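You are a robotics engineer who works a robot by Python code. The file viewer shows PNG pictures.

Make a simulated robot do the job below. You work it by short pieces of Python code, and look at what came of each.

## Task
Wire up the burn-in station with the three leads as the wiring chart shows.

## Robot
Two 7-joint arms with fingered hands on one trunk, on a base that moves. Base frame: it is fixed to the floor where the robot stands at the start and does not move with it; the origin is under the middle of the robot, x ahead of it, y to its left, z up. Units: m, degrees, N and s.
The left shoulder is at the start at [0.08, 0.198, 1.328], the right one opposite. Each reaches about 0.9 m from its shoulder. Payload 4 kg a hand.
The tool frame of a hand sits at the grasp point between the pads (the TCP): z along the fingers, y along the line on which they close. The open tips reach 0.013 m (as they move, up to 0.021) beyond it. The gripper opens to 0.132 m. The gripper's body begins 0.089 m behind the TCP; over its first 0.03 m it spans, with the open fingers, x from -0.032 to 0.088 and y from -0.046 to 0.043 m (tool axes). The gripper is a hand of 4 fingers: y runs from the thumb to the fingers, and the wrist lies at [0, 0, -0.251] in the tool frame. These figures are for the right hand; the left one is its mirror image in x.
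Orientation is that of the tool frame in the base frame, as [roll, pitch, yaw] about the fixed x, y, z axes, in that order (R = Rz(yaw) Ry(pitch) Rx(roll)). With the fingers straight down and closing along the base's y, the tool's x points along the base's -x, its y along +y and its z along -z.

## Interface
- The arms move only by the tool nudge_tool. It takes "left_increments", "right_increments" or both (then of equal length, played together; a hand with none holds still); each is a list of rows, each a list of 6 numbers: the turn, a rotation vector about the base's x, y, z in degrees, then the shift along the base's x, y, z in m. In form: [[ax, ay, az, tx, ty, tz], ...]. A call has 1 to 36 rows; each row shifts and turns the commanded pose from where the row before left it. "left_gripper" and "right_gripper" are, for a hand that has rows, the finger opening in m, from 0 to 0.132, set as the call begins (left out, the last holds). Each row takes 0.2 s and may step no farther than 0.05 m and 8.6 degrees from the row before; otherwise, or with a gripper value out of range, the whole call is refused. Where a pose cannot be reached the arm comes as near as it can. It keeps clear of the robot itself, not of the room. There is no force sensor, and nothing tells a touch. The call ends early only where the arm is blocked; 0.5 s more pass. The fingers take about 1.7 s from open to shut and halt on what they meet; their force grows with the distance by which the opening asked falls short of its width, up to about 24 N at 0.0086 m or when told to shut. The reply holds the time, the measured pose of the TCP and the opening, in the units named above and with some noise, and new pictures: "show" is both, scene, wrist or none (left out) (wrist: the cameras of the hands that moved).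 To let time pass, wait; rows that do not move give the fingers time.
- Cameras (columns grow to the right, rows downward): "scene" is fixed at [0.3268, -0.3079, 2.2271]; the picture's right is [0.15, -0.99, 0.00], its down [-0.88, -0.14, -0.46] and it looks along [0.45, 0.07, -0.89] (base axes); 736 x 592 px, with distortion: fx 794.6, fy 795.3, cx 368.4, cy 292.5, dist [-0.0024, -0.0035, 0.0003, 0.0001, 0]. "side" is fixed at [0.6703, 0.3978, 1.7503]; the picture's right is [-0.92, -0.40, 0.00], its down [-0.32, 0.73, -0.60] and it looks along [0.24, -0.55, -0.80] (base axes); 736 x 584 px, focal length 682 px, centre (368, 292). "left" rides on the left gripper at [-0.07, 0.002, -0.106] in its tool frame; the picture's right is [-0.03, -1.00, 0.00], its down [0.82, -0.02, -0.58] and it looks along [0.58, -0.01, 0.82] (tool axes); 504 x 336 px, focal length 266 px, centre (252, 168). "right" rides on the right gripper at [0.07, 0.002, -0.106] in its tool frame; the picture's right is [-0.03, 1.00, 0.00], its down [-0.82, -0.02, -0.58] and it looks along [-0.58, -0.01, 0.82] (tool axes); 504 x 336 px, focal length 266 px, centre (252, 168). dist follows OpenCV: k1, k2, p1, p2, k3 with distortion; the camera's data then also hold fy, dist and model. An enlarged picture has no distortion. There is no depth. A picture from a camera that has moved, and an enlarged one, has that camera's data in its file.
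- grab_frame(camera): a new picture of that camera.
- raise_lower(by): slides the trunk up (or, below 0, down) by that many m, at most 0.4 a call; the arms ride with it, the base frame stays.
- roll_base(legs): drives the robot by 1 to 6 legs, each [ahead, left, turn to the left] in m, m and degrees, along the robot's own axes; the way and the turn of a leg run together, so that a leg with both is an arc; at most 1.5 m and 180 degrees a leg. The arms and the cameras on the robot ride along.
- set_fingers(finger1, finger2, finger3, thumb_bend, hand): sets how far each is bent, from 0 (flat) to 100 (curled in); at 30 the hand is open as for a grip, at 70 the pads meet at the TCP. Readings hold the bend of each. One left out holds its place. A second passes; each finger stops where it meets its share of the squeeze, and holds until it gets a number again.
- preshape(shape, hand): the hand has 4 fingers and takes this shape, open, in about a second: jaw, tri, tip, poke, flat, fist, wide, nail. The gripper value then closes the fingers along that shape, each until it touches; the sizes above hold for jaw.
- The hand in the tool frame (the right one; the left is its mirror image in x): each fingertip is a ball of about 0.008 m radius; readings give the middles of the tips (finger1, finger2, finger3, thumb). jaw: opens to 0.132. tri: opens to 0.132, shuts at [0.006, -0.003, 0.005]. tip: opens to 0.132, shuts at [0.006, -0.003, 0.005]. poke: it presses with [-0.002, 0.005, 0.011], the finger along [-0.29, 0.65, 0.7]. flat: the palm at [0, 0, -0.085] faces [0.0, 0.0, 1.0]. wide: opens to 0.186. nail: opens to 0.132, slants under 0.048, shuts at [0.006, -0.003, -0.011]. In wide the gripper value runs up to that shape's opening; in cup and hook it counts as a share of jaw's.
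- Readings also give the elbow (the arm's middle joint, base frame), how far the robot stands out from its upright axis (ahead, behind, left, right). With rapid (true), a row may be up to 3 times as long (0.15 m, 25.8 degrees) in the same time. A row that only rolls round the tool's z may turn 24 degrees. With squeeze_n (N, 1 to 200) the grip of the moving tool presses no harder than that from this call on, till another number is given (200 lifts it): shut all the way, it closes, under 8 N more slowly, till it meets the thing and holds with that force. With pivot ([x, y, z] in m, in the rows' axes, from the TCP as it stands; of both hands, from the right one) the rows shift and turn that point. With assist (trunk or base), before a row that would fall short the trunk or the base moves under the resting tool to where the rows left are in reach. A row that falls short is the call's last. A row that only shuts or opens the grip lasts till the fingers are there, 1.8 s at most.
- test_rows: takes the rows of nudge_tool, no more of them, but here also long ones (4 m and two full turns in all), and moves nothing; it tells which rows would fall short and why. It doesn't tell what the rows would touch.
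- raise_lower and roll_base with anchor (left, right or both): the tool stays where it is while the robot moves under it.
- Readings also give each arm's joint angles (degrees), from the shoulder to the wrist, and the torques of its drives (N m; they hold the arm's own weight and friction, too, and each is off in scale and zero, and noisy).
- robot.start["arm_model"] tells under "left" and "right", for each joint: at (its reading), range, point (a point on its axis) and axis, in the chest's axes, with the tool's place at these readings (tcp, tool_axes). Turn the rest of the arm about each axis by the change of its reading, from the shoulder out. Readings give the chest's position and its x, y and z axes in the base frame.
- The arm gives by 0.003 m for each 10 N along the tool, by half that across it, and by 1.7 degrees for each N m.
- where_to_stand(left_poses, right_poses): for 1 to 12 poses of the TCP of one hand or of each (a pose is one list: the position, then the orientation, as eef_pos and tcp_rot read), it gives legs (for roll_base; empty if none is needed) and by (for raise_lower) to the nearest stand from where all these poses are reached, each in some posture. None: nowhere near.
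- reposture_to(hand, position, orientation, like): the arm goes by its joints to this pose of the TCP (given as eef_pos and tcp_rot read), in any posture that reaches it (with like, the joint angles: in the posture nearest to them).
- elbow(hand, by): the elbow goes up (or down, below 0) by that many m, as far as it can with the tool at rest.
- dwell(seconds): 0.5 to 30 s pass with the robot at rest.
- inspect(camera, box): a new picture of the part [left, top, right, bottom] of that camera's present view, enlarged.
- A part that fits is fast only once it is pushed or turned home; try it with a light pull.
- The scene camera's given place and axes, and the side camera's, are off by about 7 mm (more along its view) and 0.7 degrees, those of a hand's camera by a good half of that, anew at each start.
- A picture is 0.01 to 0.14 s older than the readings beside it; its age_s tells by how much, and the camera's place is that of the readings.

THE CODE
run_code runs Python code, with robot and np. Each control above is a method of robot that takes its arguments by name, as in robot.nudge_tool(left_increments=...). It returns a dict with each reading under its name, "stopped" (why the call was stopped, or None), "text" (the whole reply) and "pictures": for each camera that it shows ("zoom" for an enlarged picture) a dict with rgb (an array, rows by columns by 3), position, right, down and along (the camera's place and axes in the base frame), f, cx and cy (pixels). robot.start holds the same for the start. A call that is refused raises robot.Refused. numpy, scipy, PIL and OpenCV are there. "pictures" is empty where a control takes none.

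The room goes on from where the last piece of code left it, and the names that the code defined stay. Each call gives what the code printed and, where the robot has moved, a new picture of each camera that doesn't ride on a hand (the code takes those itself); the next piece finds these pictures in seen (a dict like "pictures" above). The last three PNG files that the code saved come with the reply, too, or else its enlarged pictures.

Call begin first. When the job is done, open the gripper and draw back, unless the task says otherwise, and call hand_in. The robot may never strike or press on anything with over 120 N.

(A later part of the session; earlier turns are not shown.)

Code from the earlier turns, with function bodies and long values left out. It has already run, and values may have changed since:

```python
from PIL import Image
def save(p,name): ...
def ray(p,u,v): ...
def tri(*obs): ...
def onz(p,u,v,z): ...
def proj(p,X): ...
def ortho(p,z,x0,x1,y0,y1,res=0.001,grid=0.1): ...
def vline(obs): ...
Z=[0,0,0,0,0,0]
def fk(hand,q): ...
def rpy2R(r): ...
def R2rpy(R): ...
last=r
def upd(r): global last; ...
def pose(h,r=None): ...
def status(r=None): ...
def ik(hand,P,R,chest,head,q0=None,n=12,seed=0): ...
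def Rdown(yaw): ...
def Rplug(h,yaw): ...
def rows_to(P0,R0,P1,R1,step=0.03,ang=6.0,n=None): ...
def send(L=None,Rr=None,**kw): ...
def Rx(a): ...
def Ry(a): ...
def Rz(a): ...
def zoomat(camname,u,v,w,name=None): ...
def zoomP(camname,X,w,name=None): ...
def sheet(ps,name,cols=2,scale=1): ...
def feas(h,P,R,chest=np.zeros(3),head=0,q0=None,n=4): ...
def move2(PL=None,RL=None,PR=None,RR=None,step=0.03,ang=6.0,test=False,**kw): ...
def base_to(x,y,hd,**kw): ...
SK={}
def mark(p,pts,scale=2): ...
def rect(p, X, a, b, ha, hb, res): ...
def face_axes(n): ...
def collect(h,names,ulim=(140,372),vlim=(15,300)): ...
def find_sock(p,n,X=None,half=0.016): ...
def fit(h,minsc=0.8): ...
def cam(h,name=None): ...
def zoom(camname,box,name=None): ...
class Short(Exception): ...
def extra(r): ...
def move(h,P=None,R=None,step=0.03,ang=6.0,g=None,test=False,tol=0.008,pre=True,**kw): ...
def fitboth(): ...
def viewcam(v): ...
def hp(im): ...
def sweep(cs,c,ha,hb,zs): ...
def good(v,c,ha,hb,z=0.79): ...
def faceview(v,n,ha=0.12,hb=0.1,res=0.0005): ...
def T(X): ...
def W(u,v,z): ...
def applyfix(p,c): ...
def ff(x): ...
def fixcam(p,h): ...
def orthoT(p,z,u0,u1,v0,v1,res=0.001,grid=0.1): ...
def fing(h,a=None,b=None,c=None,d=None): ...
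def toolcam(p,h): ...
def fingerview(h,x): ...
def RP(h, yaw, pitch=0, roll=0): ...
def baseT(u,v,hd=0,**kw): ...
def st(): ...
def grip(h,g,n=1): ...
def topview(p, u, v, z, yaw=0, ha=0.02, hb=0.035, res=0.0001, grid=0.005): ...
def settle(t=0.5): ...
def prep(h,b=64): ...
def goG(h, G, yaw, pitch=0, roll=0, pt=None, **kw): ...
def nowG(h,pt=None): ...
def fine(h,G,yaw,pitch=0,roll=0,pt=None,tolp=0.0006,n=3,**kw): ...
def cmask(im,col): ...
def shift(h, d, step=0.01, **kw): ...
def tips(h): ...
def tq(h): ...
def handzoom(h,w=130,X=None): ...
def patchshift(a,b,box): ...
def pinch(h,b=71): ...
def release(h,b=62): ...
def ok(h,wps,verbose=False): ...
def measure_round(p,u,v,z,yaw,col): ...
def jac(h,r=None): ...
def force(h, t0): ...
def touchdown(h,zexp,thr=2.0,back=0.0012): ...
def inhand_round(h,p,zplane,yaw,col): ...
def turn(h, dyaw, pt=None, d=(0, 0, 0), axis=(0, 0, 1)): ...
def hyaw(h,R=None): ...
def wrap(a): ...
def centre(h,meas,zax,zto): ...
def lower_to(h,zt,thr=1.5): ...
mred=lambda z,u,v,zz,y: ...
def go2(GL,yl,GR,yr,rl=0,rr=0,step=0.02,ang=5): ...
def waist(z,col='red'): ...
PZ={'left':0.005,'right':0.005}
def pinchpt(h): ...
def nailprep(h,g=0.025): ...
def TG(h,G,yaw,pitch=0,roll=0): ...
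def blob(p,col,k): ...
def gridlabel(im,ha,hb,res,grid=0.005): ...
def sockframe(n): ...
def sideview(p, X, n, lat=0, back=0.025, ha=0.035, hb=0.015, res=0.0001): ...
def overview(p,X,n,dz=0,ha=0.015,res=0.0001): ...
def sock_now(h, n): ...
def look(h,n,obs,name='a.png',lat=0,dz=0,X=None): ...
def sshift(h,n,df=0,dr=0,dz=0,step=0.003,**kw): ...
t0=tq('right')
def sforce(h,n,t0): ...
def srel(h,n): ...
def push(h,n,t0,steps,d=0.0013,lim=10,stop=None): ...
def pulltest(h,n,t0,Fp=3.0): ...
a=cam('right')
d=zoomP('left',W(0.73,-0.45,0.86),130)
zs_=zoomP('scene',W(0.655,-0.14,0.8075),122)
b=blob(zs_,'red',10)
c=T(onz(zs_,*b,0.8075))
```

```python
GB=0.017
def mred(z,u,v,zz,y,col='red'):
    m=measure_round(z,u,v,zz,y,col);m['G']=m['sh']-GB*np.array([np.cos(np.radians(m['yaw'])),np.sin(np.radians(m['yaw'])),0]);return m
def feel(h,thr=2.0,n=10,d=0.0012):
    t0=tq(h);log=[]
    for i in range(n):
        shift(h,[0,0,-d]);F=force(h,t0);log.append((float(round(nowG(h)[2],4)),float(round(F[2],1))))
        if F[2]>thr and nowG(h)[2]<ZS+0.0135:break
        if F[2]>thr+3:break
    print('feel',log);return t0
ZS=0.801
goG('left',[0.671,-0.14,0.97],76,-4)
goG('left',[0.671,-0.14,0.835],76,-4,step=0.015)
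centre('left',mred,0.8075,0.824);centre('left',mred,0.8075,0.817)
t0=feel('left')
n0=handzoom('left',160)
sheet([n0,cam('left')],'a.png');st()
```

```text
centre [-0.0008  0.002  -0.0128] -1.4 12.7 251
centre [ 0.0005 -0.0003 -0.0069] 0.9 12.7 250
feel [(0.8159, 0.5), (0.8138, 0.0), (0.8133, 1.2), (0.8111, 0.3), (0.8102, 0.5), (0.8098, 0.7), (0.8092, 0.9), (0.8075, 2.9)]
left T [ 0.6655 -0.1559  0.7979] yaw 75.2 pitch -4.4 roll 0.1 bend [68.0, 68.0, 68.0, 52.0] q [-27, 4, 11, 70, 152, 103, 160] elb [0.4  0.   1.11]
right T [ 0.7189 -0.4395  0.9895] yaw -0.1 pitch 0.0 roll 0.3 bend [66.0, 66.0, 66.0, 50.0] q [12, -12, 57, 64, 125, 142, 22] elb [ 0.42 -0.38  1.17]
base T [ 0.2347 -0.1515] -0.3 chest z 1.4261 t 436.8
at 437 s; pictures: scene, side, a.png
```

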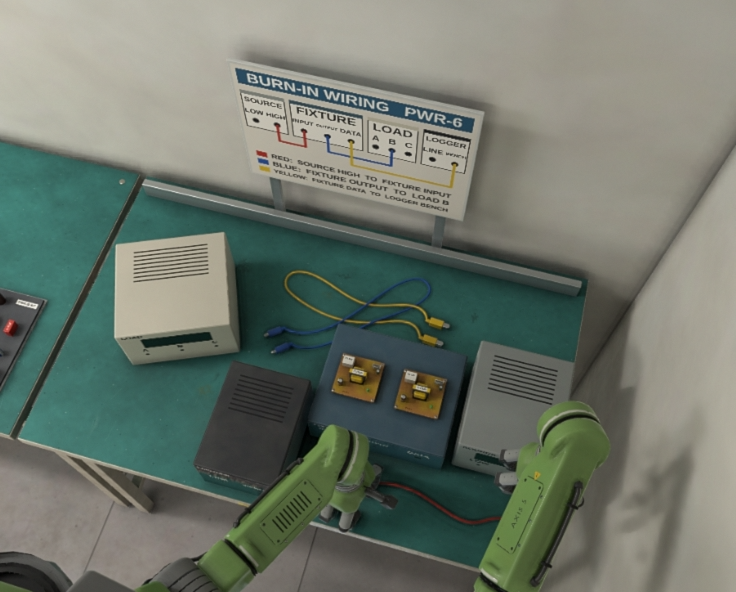

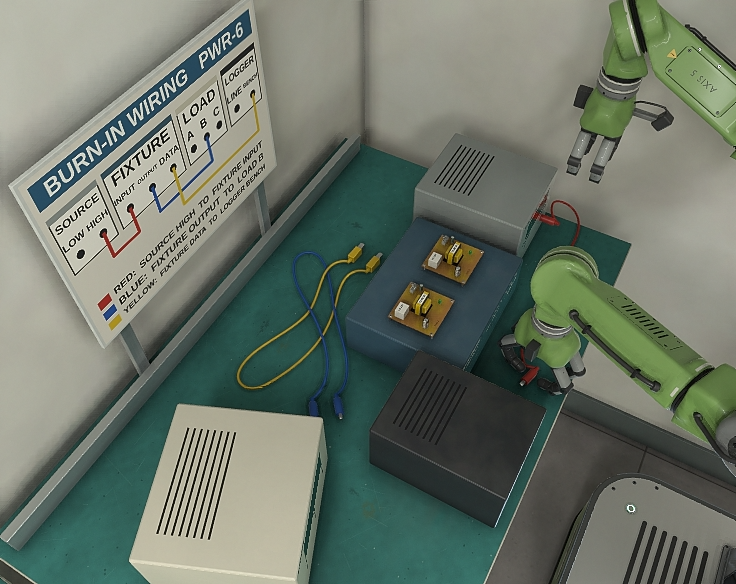

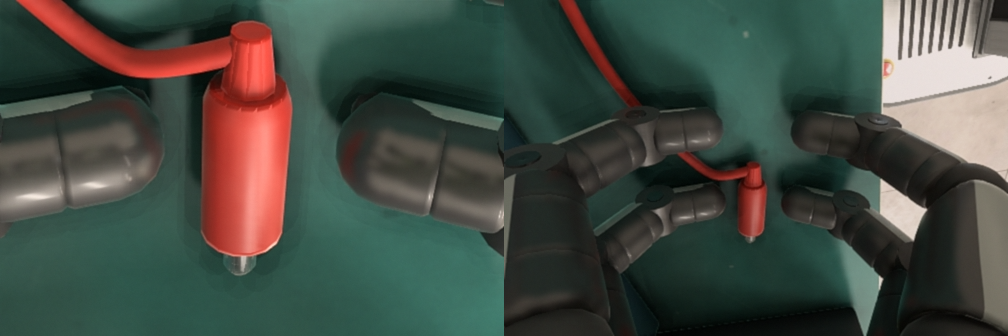

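```python
def shut(h,sq):
    (send(L=[Z],left_gripper=0.0,squeeze_n=sq) if h=='left' else send(Rr=[Z],right_gripper=0.0,squeeze_n=sq));settle(0.8)
    print('shut',np.array(last[h+'_fingertips']).round(4).tolist())
shift('left',[0,0,0.0005]);shut('left',10);n1=handzoom('left',160)
shift('left',[0,0,0.024],0.006);n2=handzoom('left',160);print(tips('left'))
shut('left',20);n3=handzoom('left',160)
sheet([n1,n2,n3],'a.png',cols=3)
```

```text
shut [[-0.0179, 0.0036, -0.0118], [0.0184, 0.0125, -0.0122], [0.0185, -0.0104, -0.0122], [-0.0185, -0.0062, -0.012]]
[[0.0184, 0.0125, -0.0122], [0.0185, -0.0104, -0.0122]]
shut [[-0.0179, 0.0036, -0.0118], [0.0184, 0.0125, -0.0122], [0.0185, -0.0104, -0.0122], [-0.0179, -0.0054, -0.0122]]
at 443 s; pictures: scene, side, a.png
```

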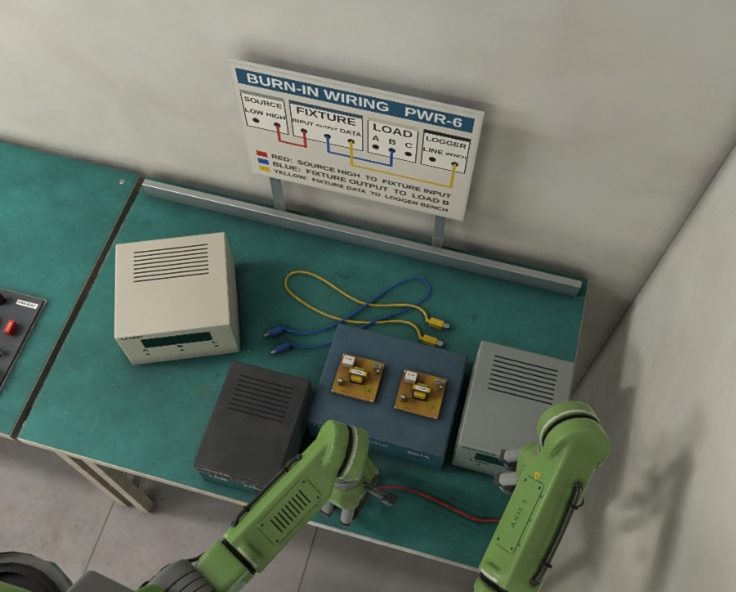

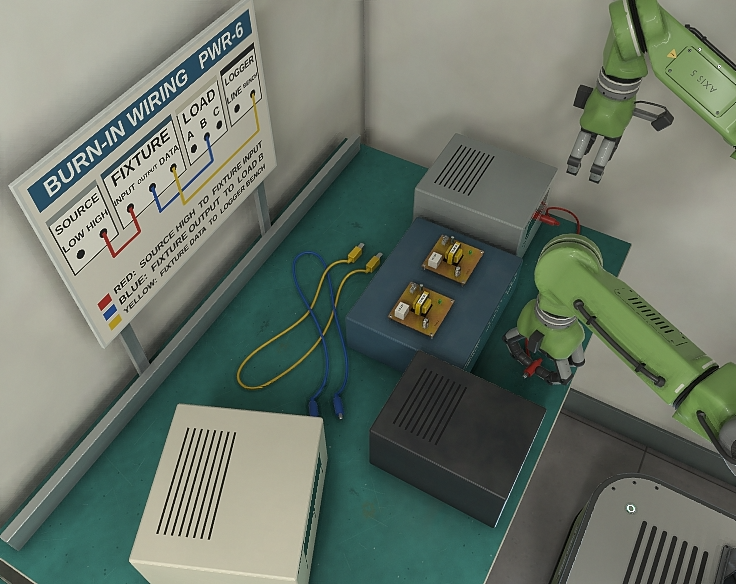

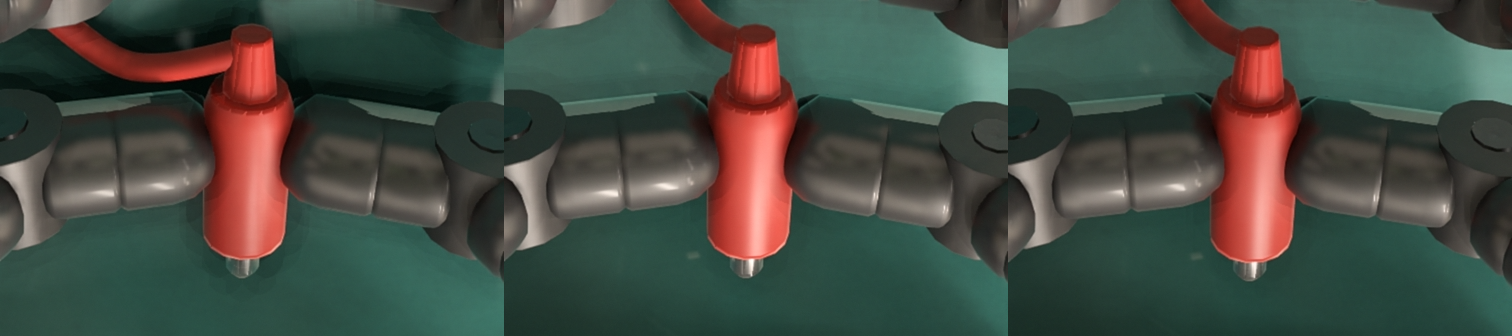

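```python
goG('left',[0.68,-0.16,0.86],40,-2,5,step=0.015)
goG('left',[0.69,-0.14,0.86],0,0,28,step=0.015)
upd(robot.preshape(shape='jaw',hand='right'));PZ['right']=0.005;grip('right',0.075)
move('right',W(0.715,-0.38,0.99),RP('right',50,10))
move('right',W(0.715,-0.345,0.955),RP('right',90,25))
goG('left',[0.715,-0.0902,0.847],0,0,28,step=0.008);settle(0.5)
Xs,sc=sock_now('left','INPUT');print(T(Xs),T(SK['INPUT']),sc,nowG('left'))
zo,zh=look('left','INPUT','right');st()
```

```text
[ 0.7574 -0.0893  0.8435] [ 0.7574 -0.0902  0.8462] 0.8901746273040771 [ 0.7135 -0.0919  0.8451]
left T [ 0.6954 -0.0868  0.8354] yaw 0.2 pitch 0.0 roll 28.0 bend [77.0, 73.0, 74.0, 87.0] q [-33, 12, 19, 50, 116, 119, 83] elb [ 0.45 -0.04  1.14]
right T [ 0.7163 -0.3427  0.9545] yaw 89.6 pitch 25.1 roll 0.3 bend [48.0, 47.0, 47.0, 47.0] q [14, -14, 56, 57, 157, 132, -56] elb [ 0.41 -0.38  1.17]
base T [ 0.2347 -0.1515] -0.3 chest z 1.4307 t 456.0
at 456 s; pictures: scene, side, a.png
```

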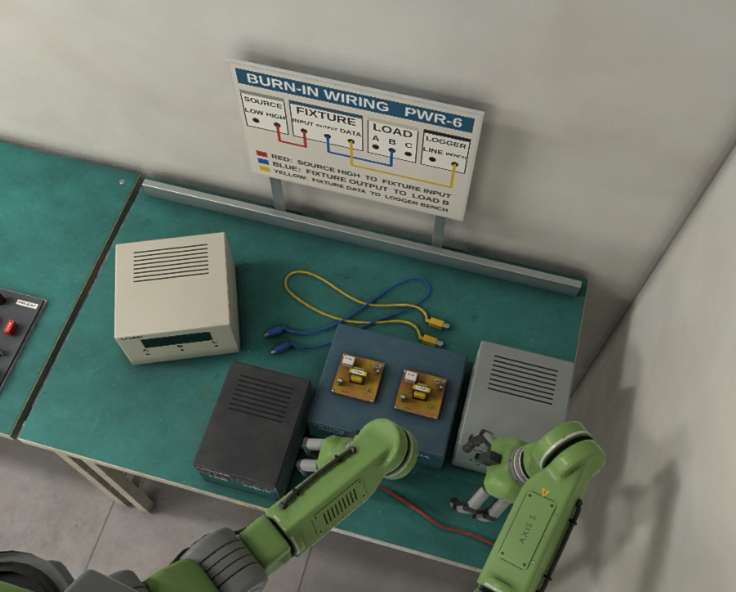

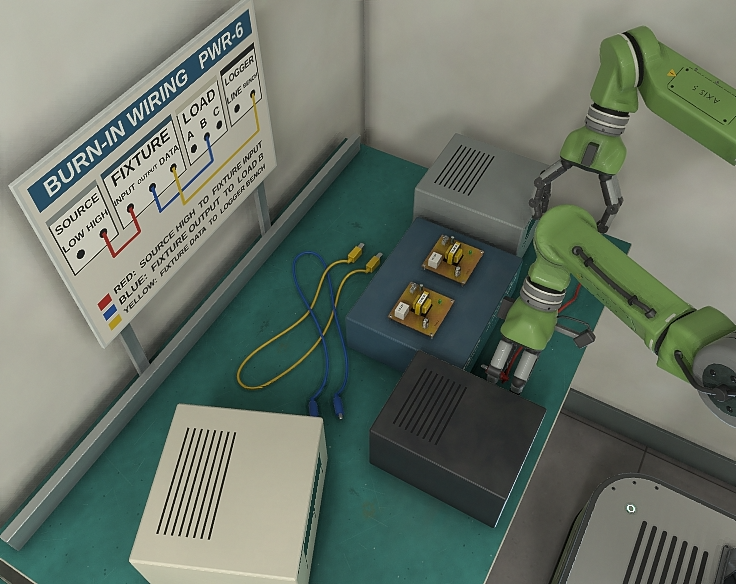

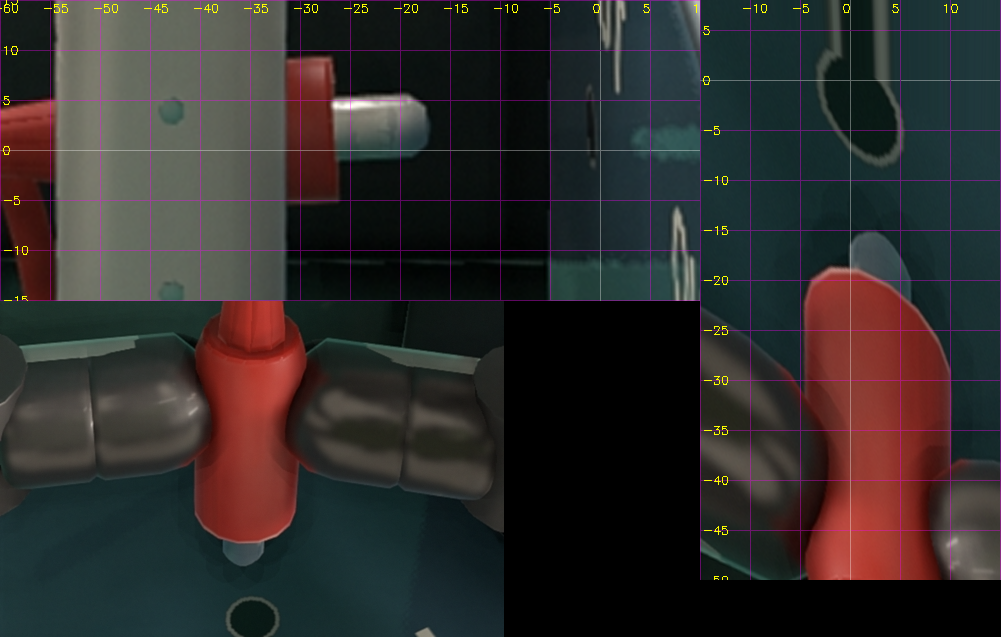

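```python
def toolaxis(h,k): return T(pose(h)[1][:,k])
# left tool y points to the plug's right; a positive turn about it lifts the nose
turn('left',-3.5,axis=toolaxis('left',1))
sshift('left','INPUT',0.010,-0.0019,0.0004);settle(0.5);st()
def look(h,n,obs,name='a.png',lat=0,dz=0,X=None):
    X=SK[n] if X is None else X;f=sockframe(n)[0];G=W(*nowG(h))
    zo=zoomP(obs,G+f*0.012,84) if obs in('left','right') else zoomP(obs,G+f*0.012,122)
    zh=zoomP(h,G+f*0.018,130)
    A=sideview(zo,X,n,lat);B=overview(zh,X,n,dz)
    o=np.zeros((max(B.shape[0],A.shape[0]+336),A.shape[1]+B.shape[1],3),np.uint8)
    o[:A.shape[0],:A.shape[1]]=A;o[:B.shape[0],A.shape[1]:]=B;o[A.shape[0]:A.shape[0]+336,:504]=zh['rgb']
    o=(255*(o/255.)**0.75).astype(np.uint8)
    Image.fromarray(o).save(name);return zo,zh
zo,zh=look('left','INPUT','right')
```

```text
left T [ 0.7058 -0.0858  0.8359] yaw 0.1 pitch -3.3 roll 28.2 bend [77.0, 73.0, 74.0, 87.0] q [-31, 18, 16, 45, 117, 120, 83] elb [ 0.47 -0.05  1.16]
right T [ 0.7157 -0.3436  0.9545] yaw 89.4 pitch 25.2 roll 0.3 bend [48.0, 47.0, 47.0, 47.0] q [14, -14, 56, 57, 157, 132, -56] elb [ 0.41 -0.38  1.17]
base T [ 0.2347 -0.1515] -0.3 chest z 1.4307 t 458.4
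at 458 s; pictures: scene, side, a.png
```

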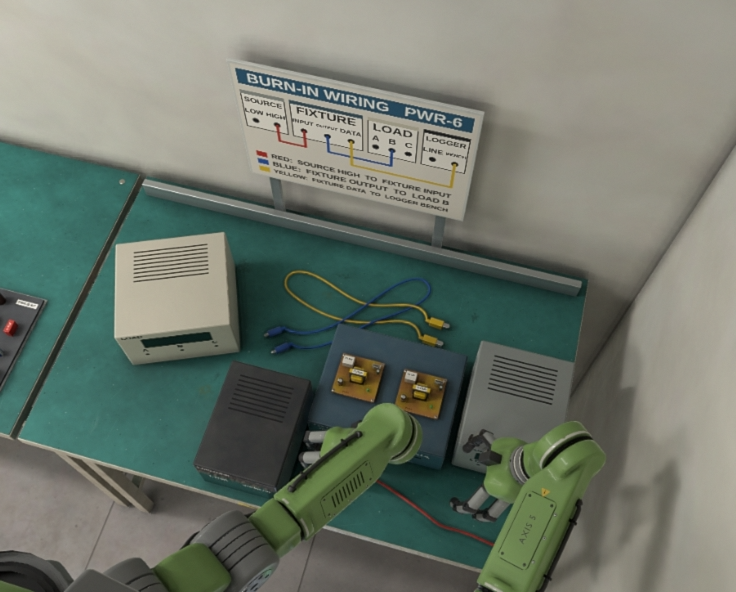

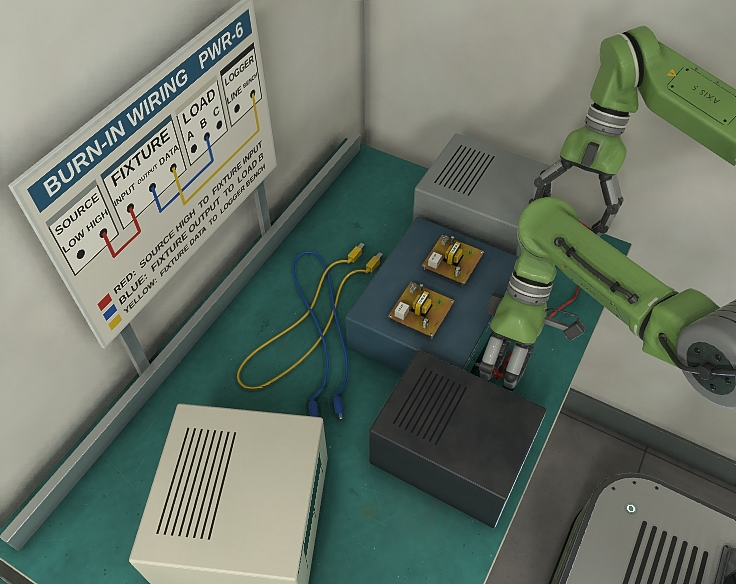

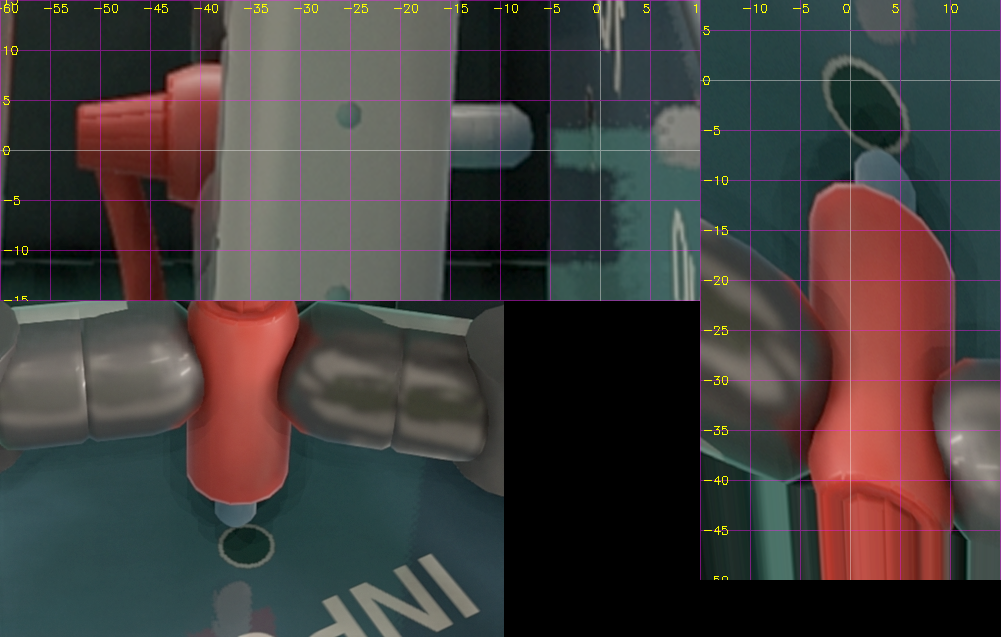

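```python
sshift('left','INPUT',0.003,-0.002,-0.0001);settle(0.5);print(srel('left','INPUT'));t0=tq('left')
zo,zh=look('left','INPUT','right')
```

```text
[-29.2  -3.6  -1.2]
at 460 s; pictures: scene, side, a.png
```

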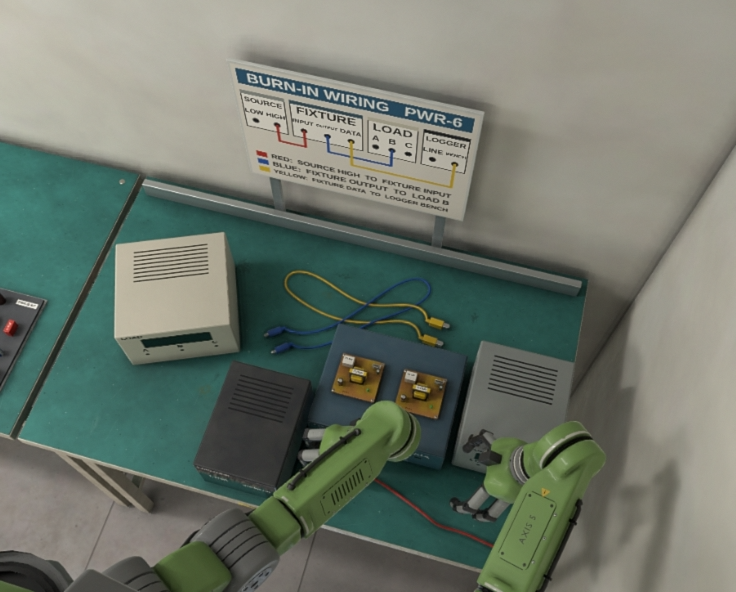

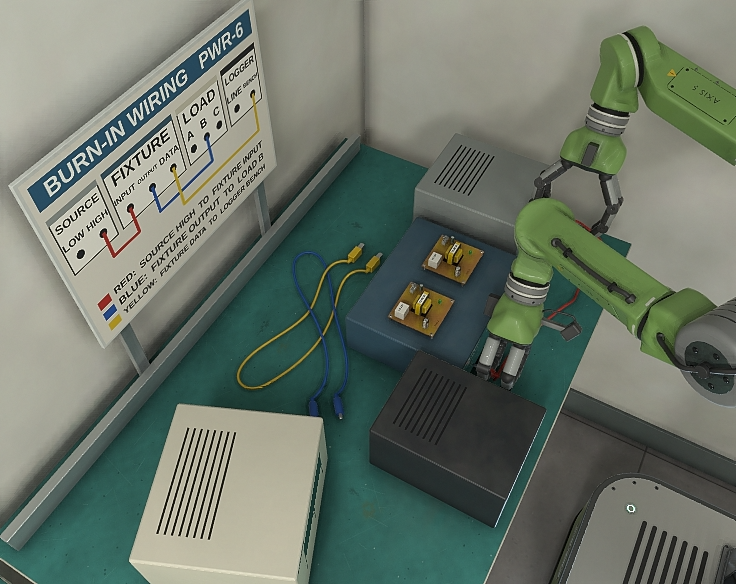

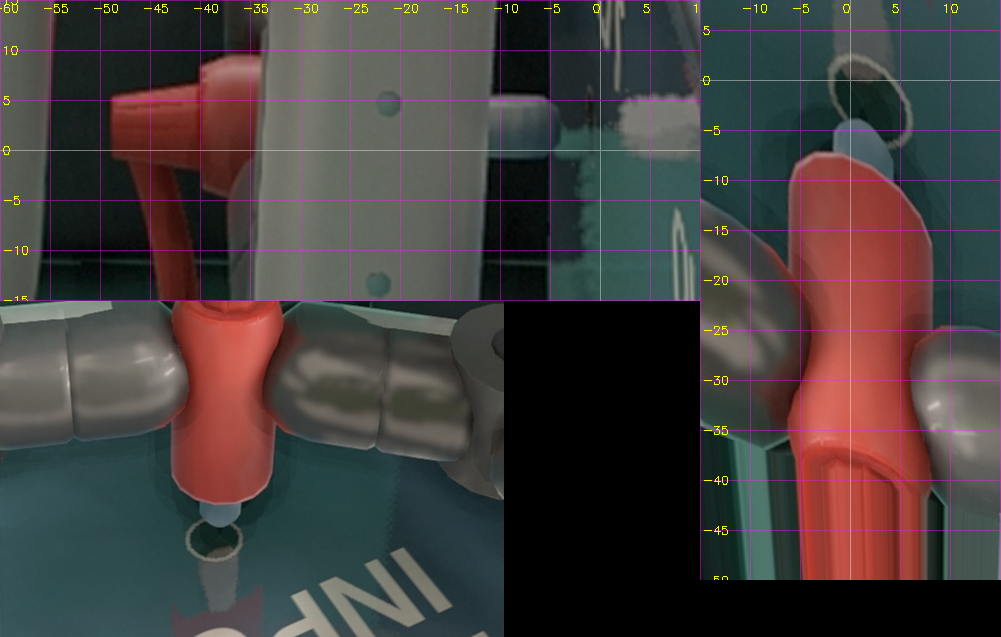

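```python
sshift('left','INPUT',0.0015,0.0007,0.0002);print(srel('left','INPUT'),sforce('left','INPUT',t0))
push('left','INPUT',t0,4,lim=4.5)
zo,zh=look('left','INPUT','right')
```

```text
[-29.5  -2.   -1.1] [ 0.3 -0.  -0.4]
[-27.6  -2.8  -1. ] [ 0.1  0.4 -0.2]
[-26.4  -0.9  -0.7] [-1.  -0.1 -0.4]
[-26.3  -1.   -0.7] [-1.8  0.6  0.1]
[-25.   -1.7  -1.2] [-2.8  0.1 -0.7]
at 462 s; pictures: scene, side, a.png
```

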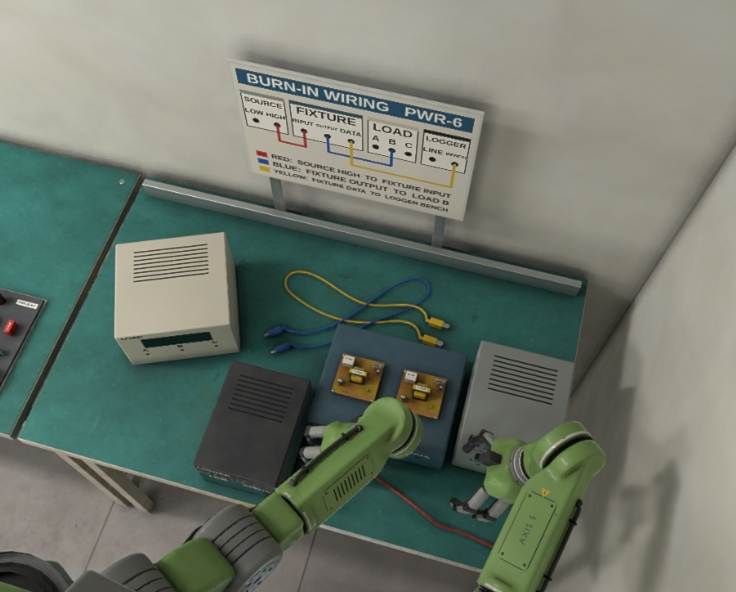

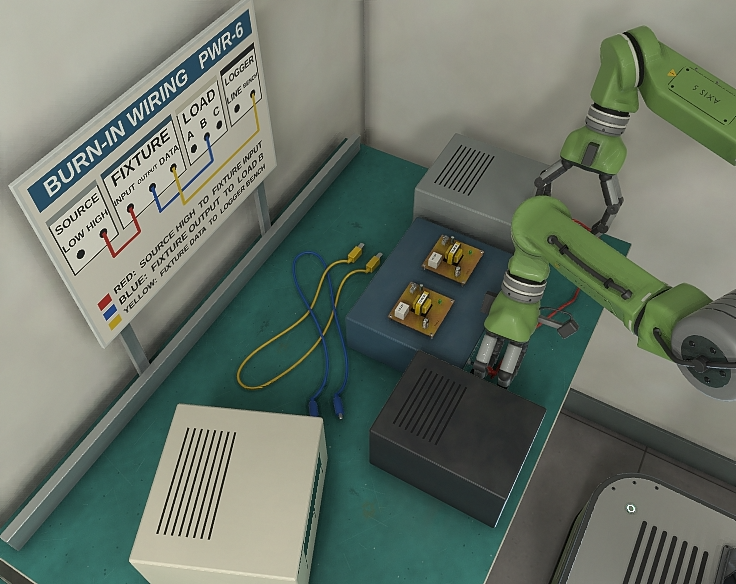

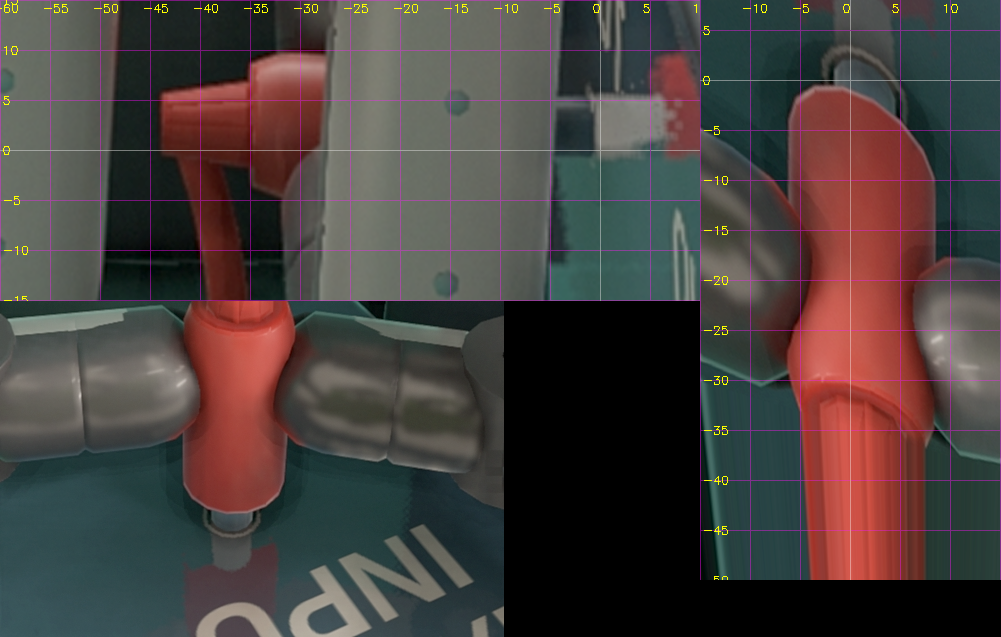

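```python
shut('left',24)
push('left','INPUT',t0,10,lim=15.5,stop=-18.0)
zo,zh=look('left','INPUT','right')
```

```text
shut [[-0.0179, 0.0036, -0.0118], [0.0184, 0.0125, -0.0122], [0.0181, -0.0098, -0.0127], [-0.0179, -0.0054, -0.0122]]
[-22.1  -1.6  -0.6] [-4.2  0.5 -1.1]
[-22.6  -1.6  -0.7] [-5.2  0.6 -0.1]
[-22.2  -1.9  -0.5] [-5.7  0.9 -1.7]
[-20.   -1.6  -1.6] [-8.3  0.7  0. ]
[-19.7  -1.2  -1.5] [-8.4  0.3 -0.6]
[-20.6  -3.2  -2.4] [-10.6   0.    0.4]
[-20.1  -2.1  -0.5] [-12.2   1.4  -0.2]
[-15.7  -2.   -1.9] [-8.8  1.1 -1.5]
at 468 s; pictures: scene, side, a.png
```

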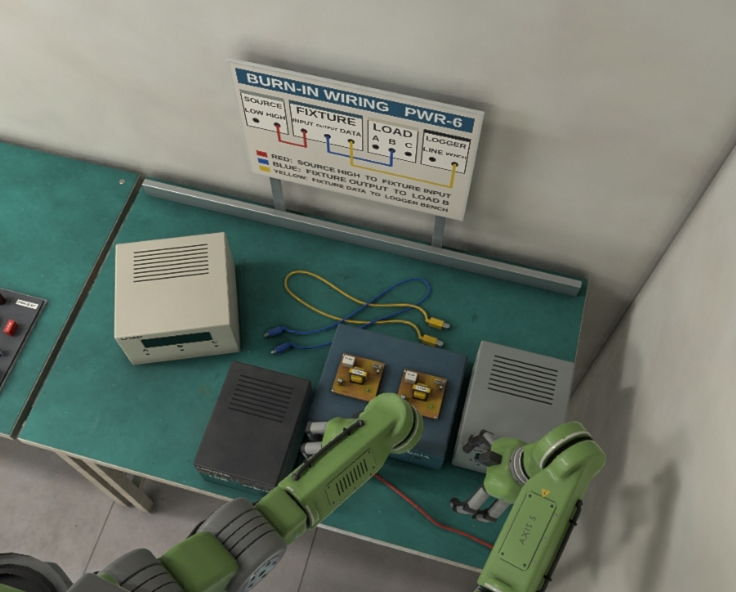

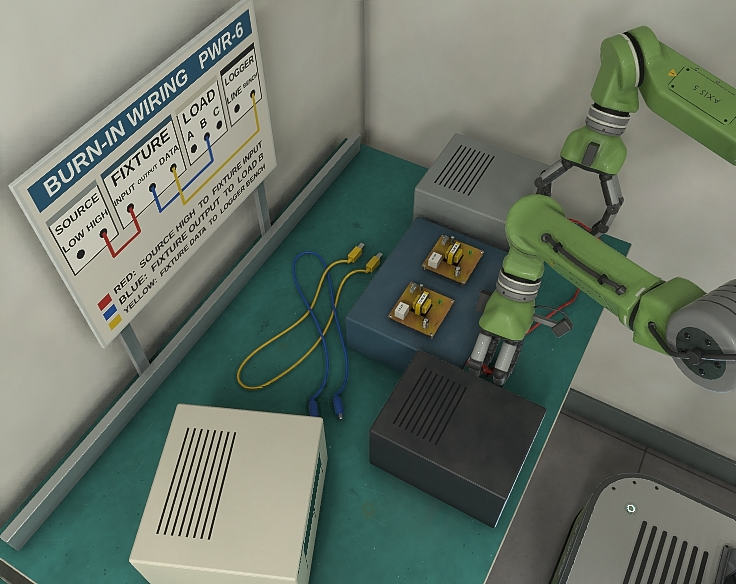

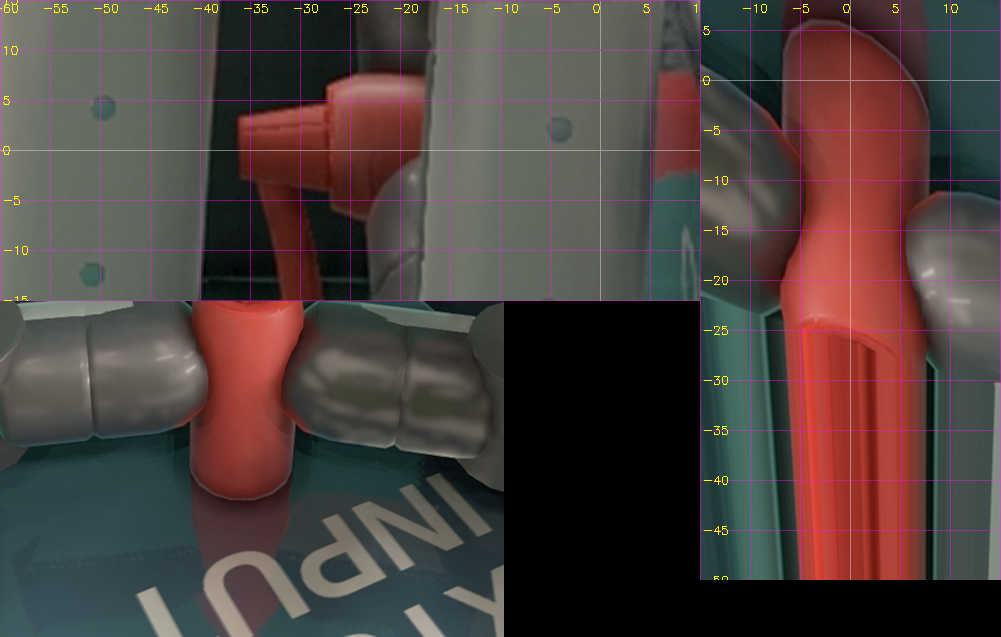

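```python
pulltest('left','INPUT',t0)
push('left','INPUT',t0,6,d=0.0011,lim=3)
sshift('left','INPUT',-0.0008)
grip('left',0.026);settle(1);print(tips('left'),sforce('left','INPUT',t0))
zo,zh=look('left','INPUT','right','b.png')
shift('left',-0.03*toolaxis('left',2)+np.array([-0.003,0,0]),0.006)
a=cam('left')
shift('left',-0.06*toolaxis('left',2)+np.array([-0.01,0,0.01]),0.01)
sheet([a,zoomP('right',SK['INPUT']+W(-0.015,0,0),84),cam('left')],'a.png',cols=3)
```

```text
pull [-16.   -2.   -1.5] [-4.4  1.8 -1.9]
pull [-16.   -1.6  -1.4] [-2.6 -0.6 -0.9]
pull [-16.   -1.8  -1.4] [-2.2  1.4 -1.6]
pull [-16.2  -1.8  -1.3] [ 0.3  0.4 -2.4]
pull [-17.1  -2.2  -2.6] [ 1.1 -0.8  0.3]
pull [-17.5  -2.3  -2.5] [ 4.5 -0.4 -0.8]
[-17.4  -2.3  -2.7] [2.9 0.7 0.9]
[-17.3  -2.2  -2.6] [ 2.3  0.2 -1. ]
[-17.   -2.3  -2.5] [-2.   0.6 -0.4]
[-16.   -2.3   0.2] [-2.8  1.7 -2.9]
[-15.7  -2.4  -0.2] [-7.2  2.1 -1.5]
[[0.0171, 0.0207, -0.0109], [0.0188, -0.0211, -0.0101]] [ 0.4 -0.1 -1.1]
at 479 s; pictures: scene, side, b.png, a.png
```

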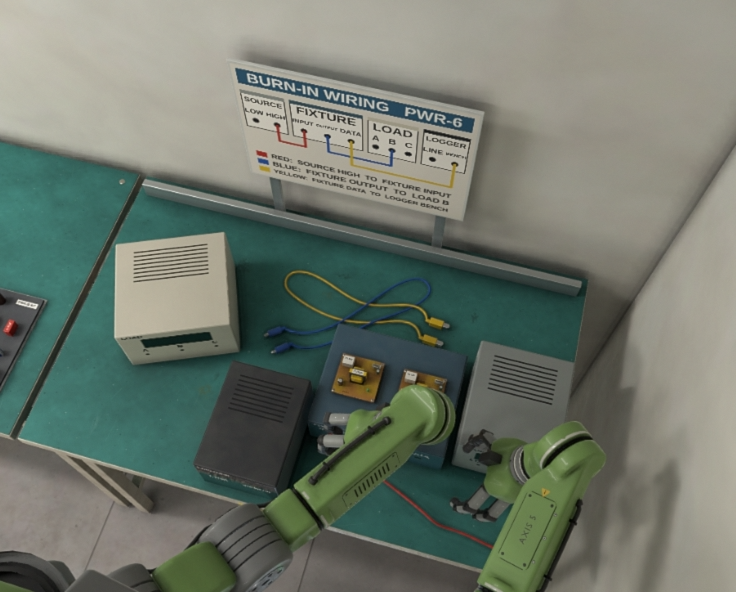

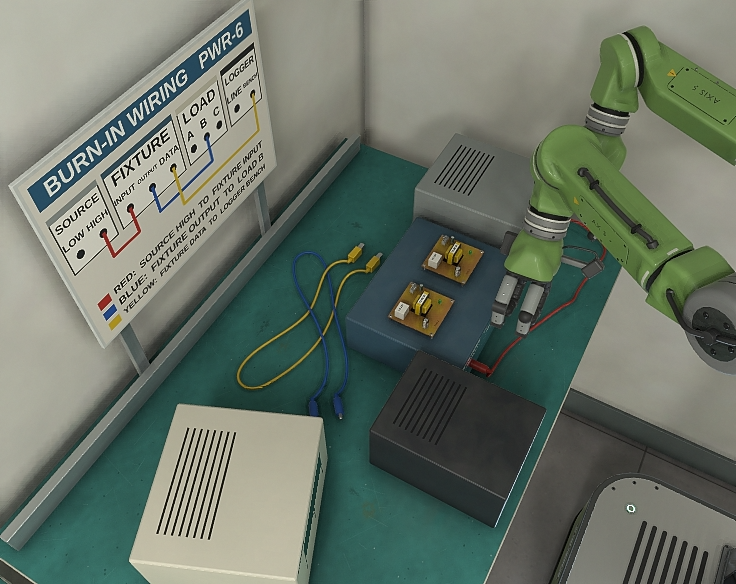

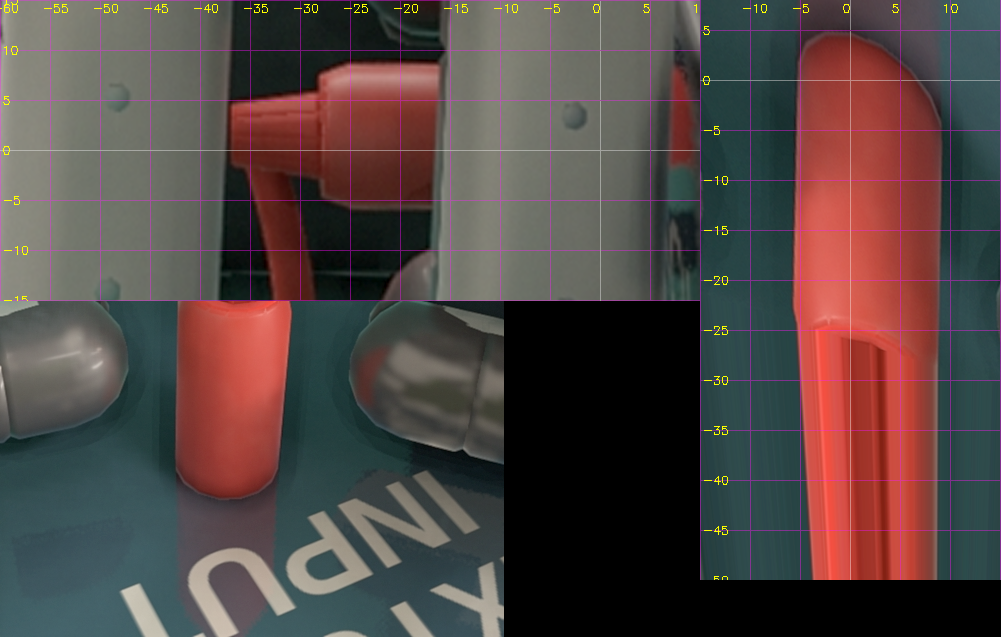

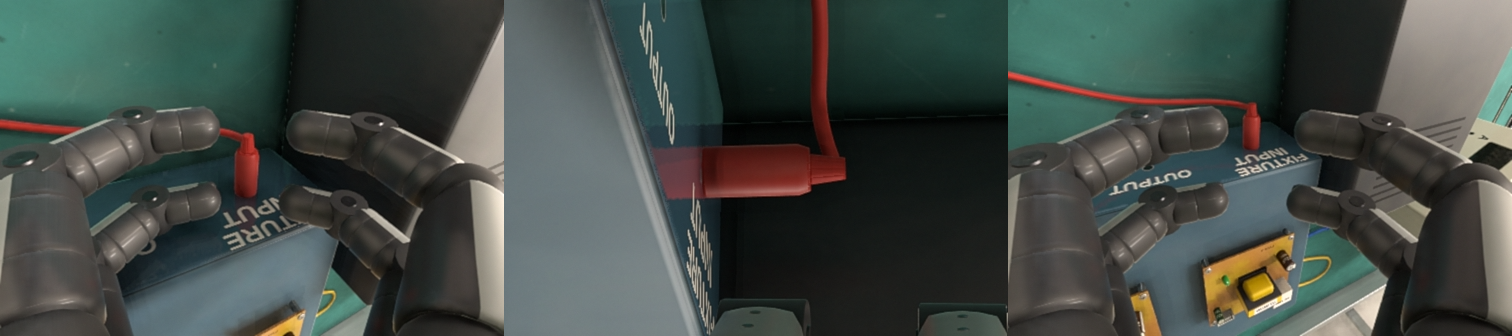

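```python
move('left',W(0.70,-0.05,1.0),RP('left',0))
move('left',W(0.68,0.28,1.04),RP('left',0))
move('right',W(0.72,-0.35,1.02),RP('right',0),ang=8)
sc0=cam('scene');zb_=zoom('scene',[255,265,445,375]);zf=zoom('scene',[290,400,580,570])
sheet([zb_,zf],'a.png')
baseT(0.49,-0.10,0);st()
```

```text
base [0.4814, -0.1523, -6.4] []
left T [0.9403 0.3309 1.0391] yaw 0.1 pitch -0.4 roll -0.3 bend [68.0, 67.0, 67.0, 52.0] q [34, -8, 66, 54, 119, 149, -4] elb [0.69 0.17 1.21]
right T [ 0.9771 -0.3025  1.0193] yaw 0.3 pitch 0.0 roll 0.1 bend [48.0, 47.0, 47.0, 47.0] q [0, -15, 63, 66, 118, 150, 28] elb [ 0.68 -0.3   1.19]
base T [ 0.495  -0.0994] -0.2 chest z 1.4303 t 490.1
at 490 s; pictures: scene, side, a.png
```

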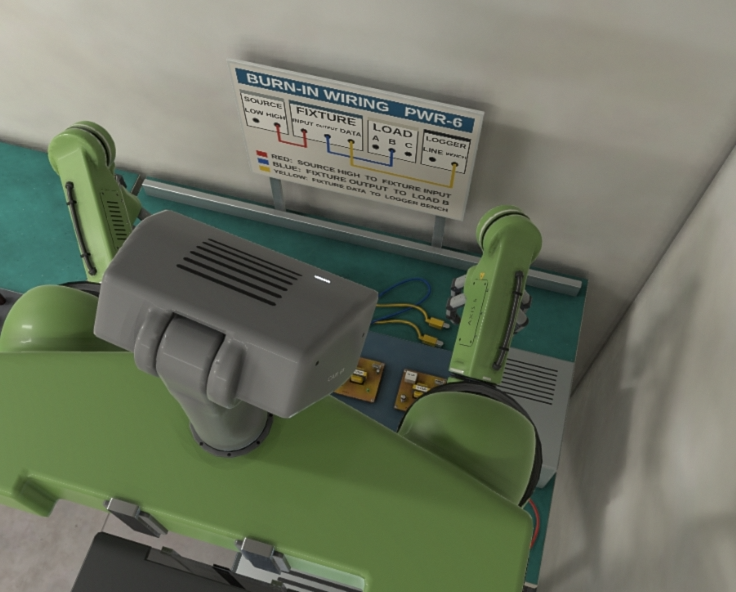

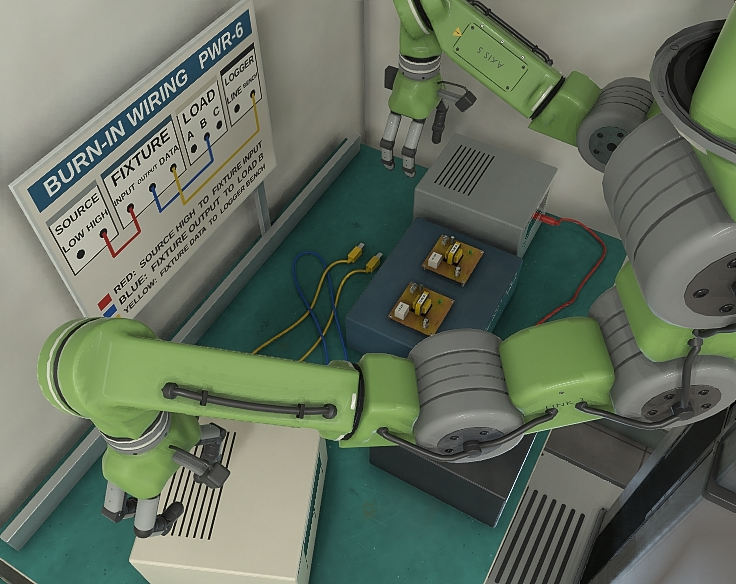

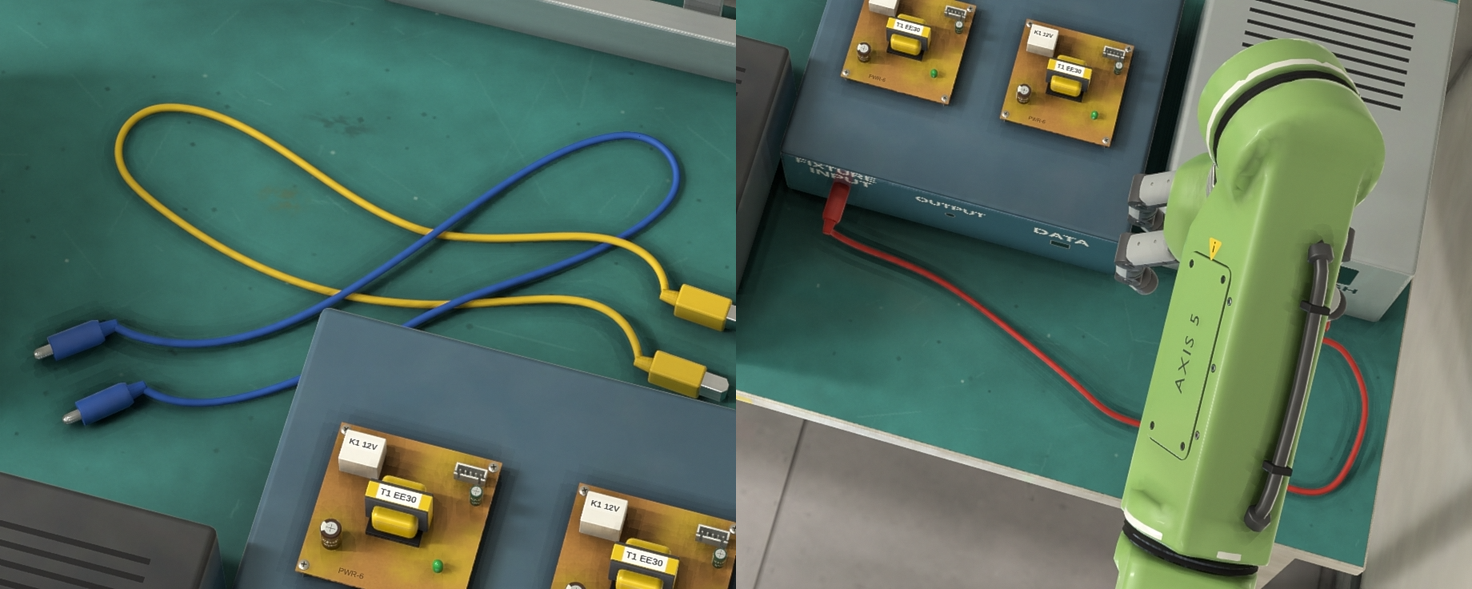

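```python
def plugfrom(p,tail,tip,z):
    a=T(onz(p,*tail,z));b=T(onz(p,*tip,z));d=(b-a)/np.linalg.norm(b-a)
    return b-d*0.025,np.degrees(np.arctan2(d[1],d[0])),np.linalg.norm(b-a)
B1=plugfrom(zb_,(115,326),(36,354),0.8075);B2=plugfrom(zb_,(143,388),(64,420),0.8075);print(B1,B2)
upd(robot.raise_lower(by=-0.05))
prep('right',64);PZ['right']=0.005
goG('right',[1.0,-0.12,0.97],60,ang=8)
goG('right',[B1[0][0],B1[0][1],0.96],B1[1],ang=8)
goG('right',[B1[0][0],B1[0][1],0.84],B1[1],step=0.015)
z=handzoom('right',160)
mblue=lambda z,u,v,zz,y:mred(z,u,v,zz,y,'blue')
try:print(mblue(z,B1[0][0],B1[0][1],0.8075,B1[1]))
except Exception as e:print(e)
sheet([z,cam('right')],'a.png');st()
```

```text
(array([0.9414, 0.0815, 0.8075]), np.float64(127.0242608078535), np.float64(0.04244164177821463)) (array([0.9115, 0.0567, 0.8075]), np.float64(129.58794999681894), np.float64(0.042750147492563395))
right [74.0, 64.0, 64.0, 91.0] [[0.018, 0.0101, -0.0103], [-0.0182, 0.0178, 0.0049], [-0.0179, -0.0172, 0.0056], [0.0182, -0.0105, -0.0112]]
{'sh': array([0.9286, 0.098 , 0.8075]), 'G': array([0.939 , 0.0845, 0.8075]), 'yaw': 127.8, 'w': 12.9, 'n': 176}
left T [0.9382 0.3305 0.989 ] yaw 0.2 pitch -0.2 roll -0.3 bend [68.0, 67.0, 67.0, 52.0] q [34, -8, 66, 55, 120, 149, -4] elb [0.69 0.17 1.16]
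right T [0.9512 0.0661 0.844 ] yaw 127.1 pitch -0.0 roll -0.2 bend [74.0, 64.0, 64.0, 57.0] q [-45, 24, 28, 34, 148, 104, -25] elb [ 0.73 -0.15  1.15]
base T [ 0.495  -0.0994] -0.2 chest z 1.381 t 507.6
at 508 s; pictures: scene, side, a.png
```

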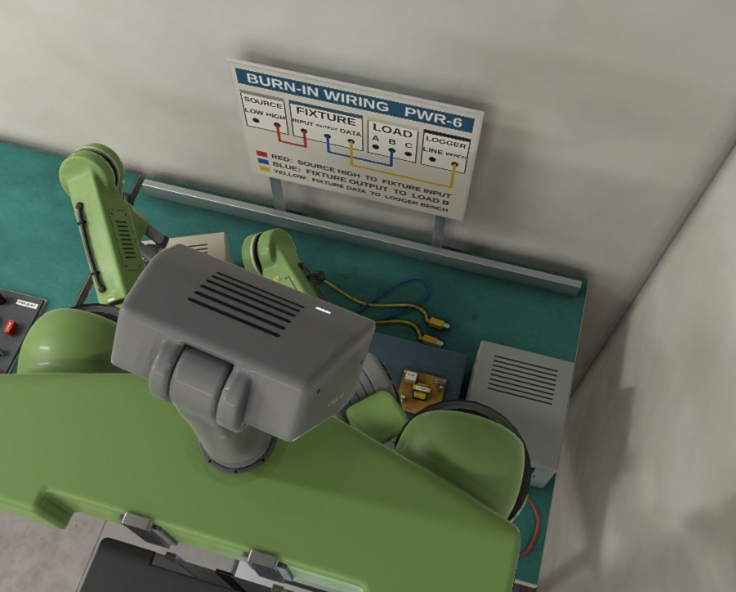

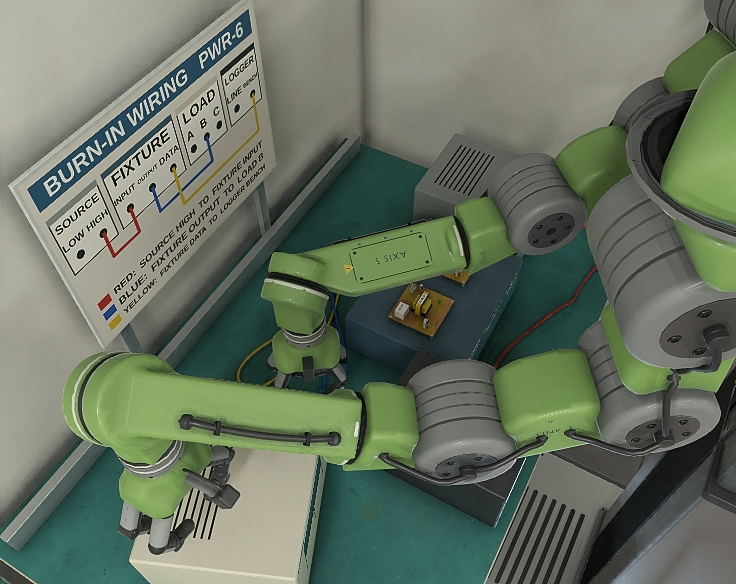

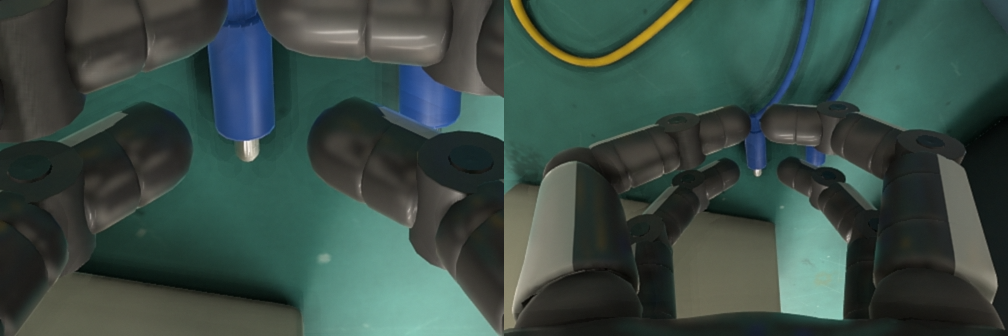

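```python
GB=0.015
centre('right',mblue,0.8075,0.822);centre('right',mblue,0.8075,0.815)
ZS=0.7985;t0=feel('right',thr=1.8,d=0.001);ZS=0.801
pinch('right',72);b1=handzoom('right')
shift('right',[0,0,0.02],0.005);b2=handzoom('right');print(tips('right'),waist(b1,'blue'),waist(b2,'blue'))
sheet([b1,b2],'a.png')
```

```text
centre [-0.0007  0.0042 -0.0188] 1.2 13.0 183
centre [-0.0001 -0.0032 -0.0061] 1.6 12.9 180
feel [(0.8127, 1.2), (0.8117, 1.8)]
pinch right [74.0, 69.0, 69.0, 98.0] [[-0.0177, 0.0106, 0.0048], [-0.0185, -0.0104, 0.0039]] [ 0.78 15.59 10.47  4.83  0.    0.01  0.  ]
[[-0.0177, 0.0106, 0.0048], [-0.0178, -0.0092, 0.0048]] 28.0 27.125
at 514 s; pictures: scene, side, a.png
```

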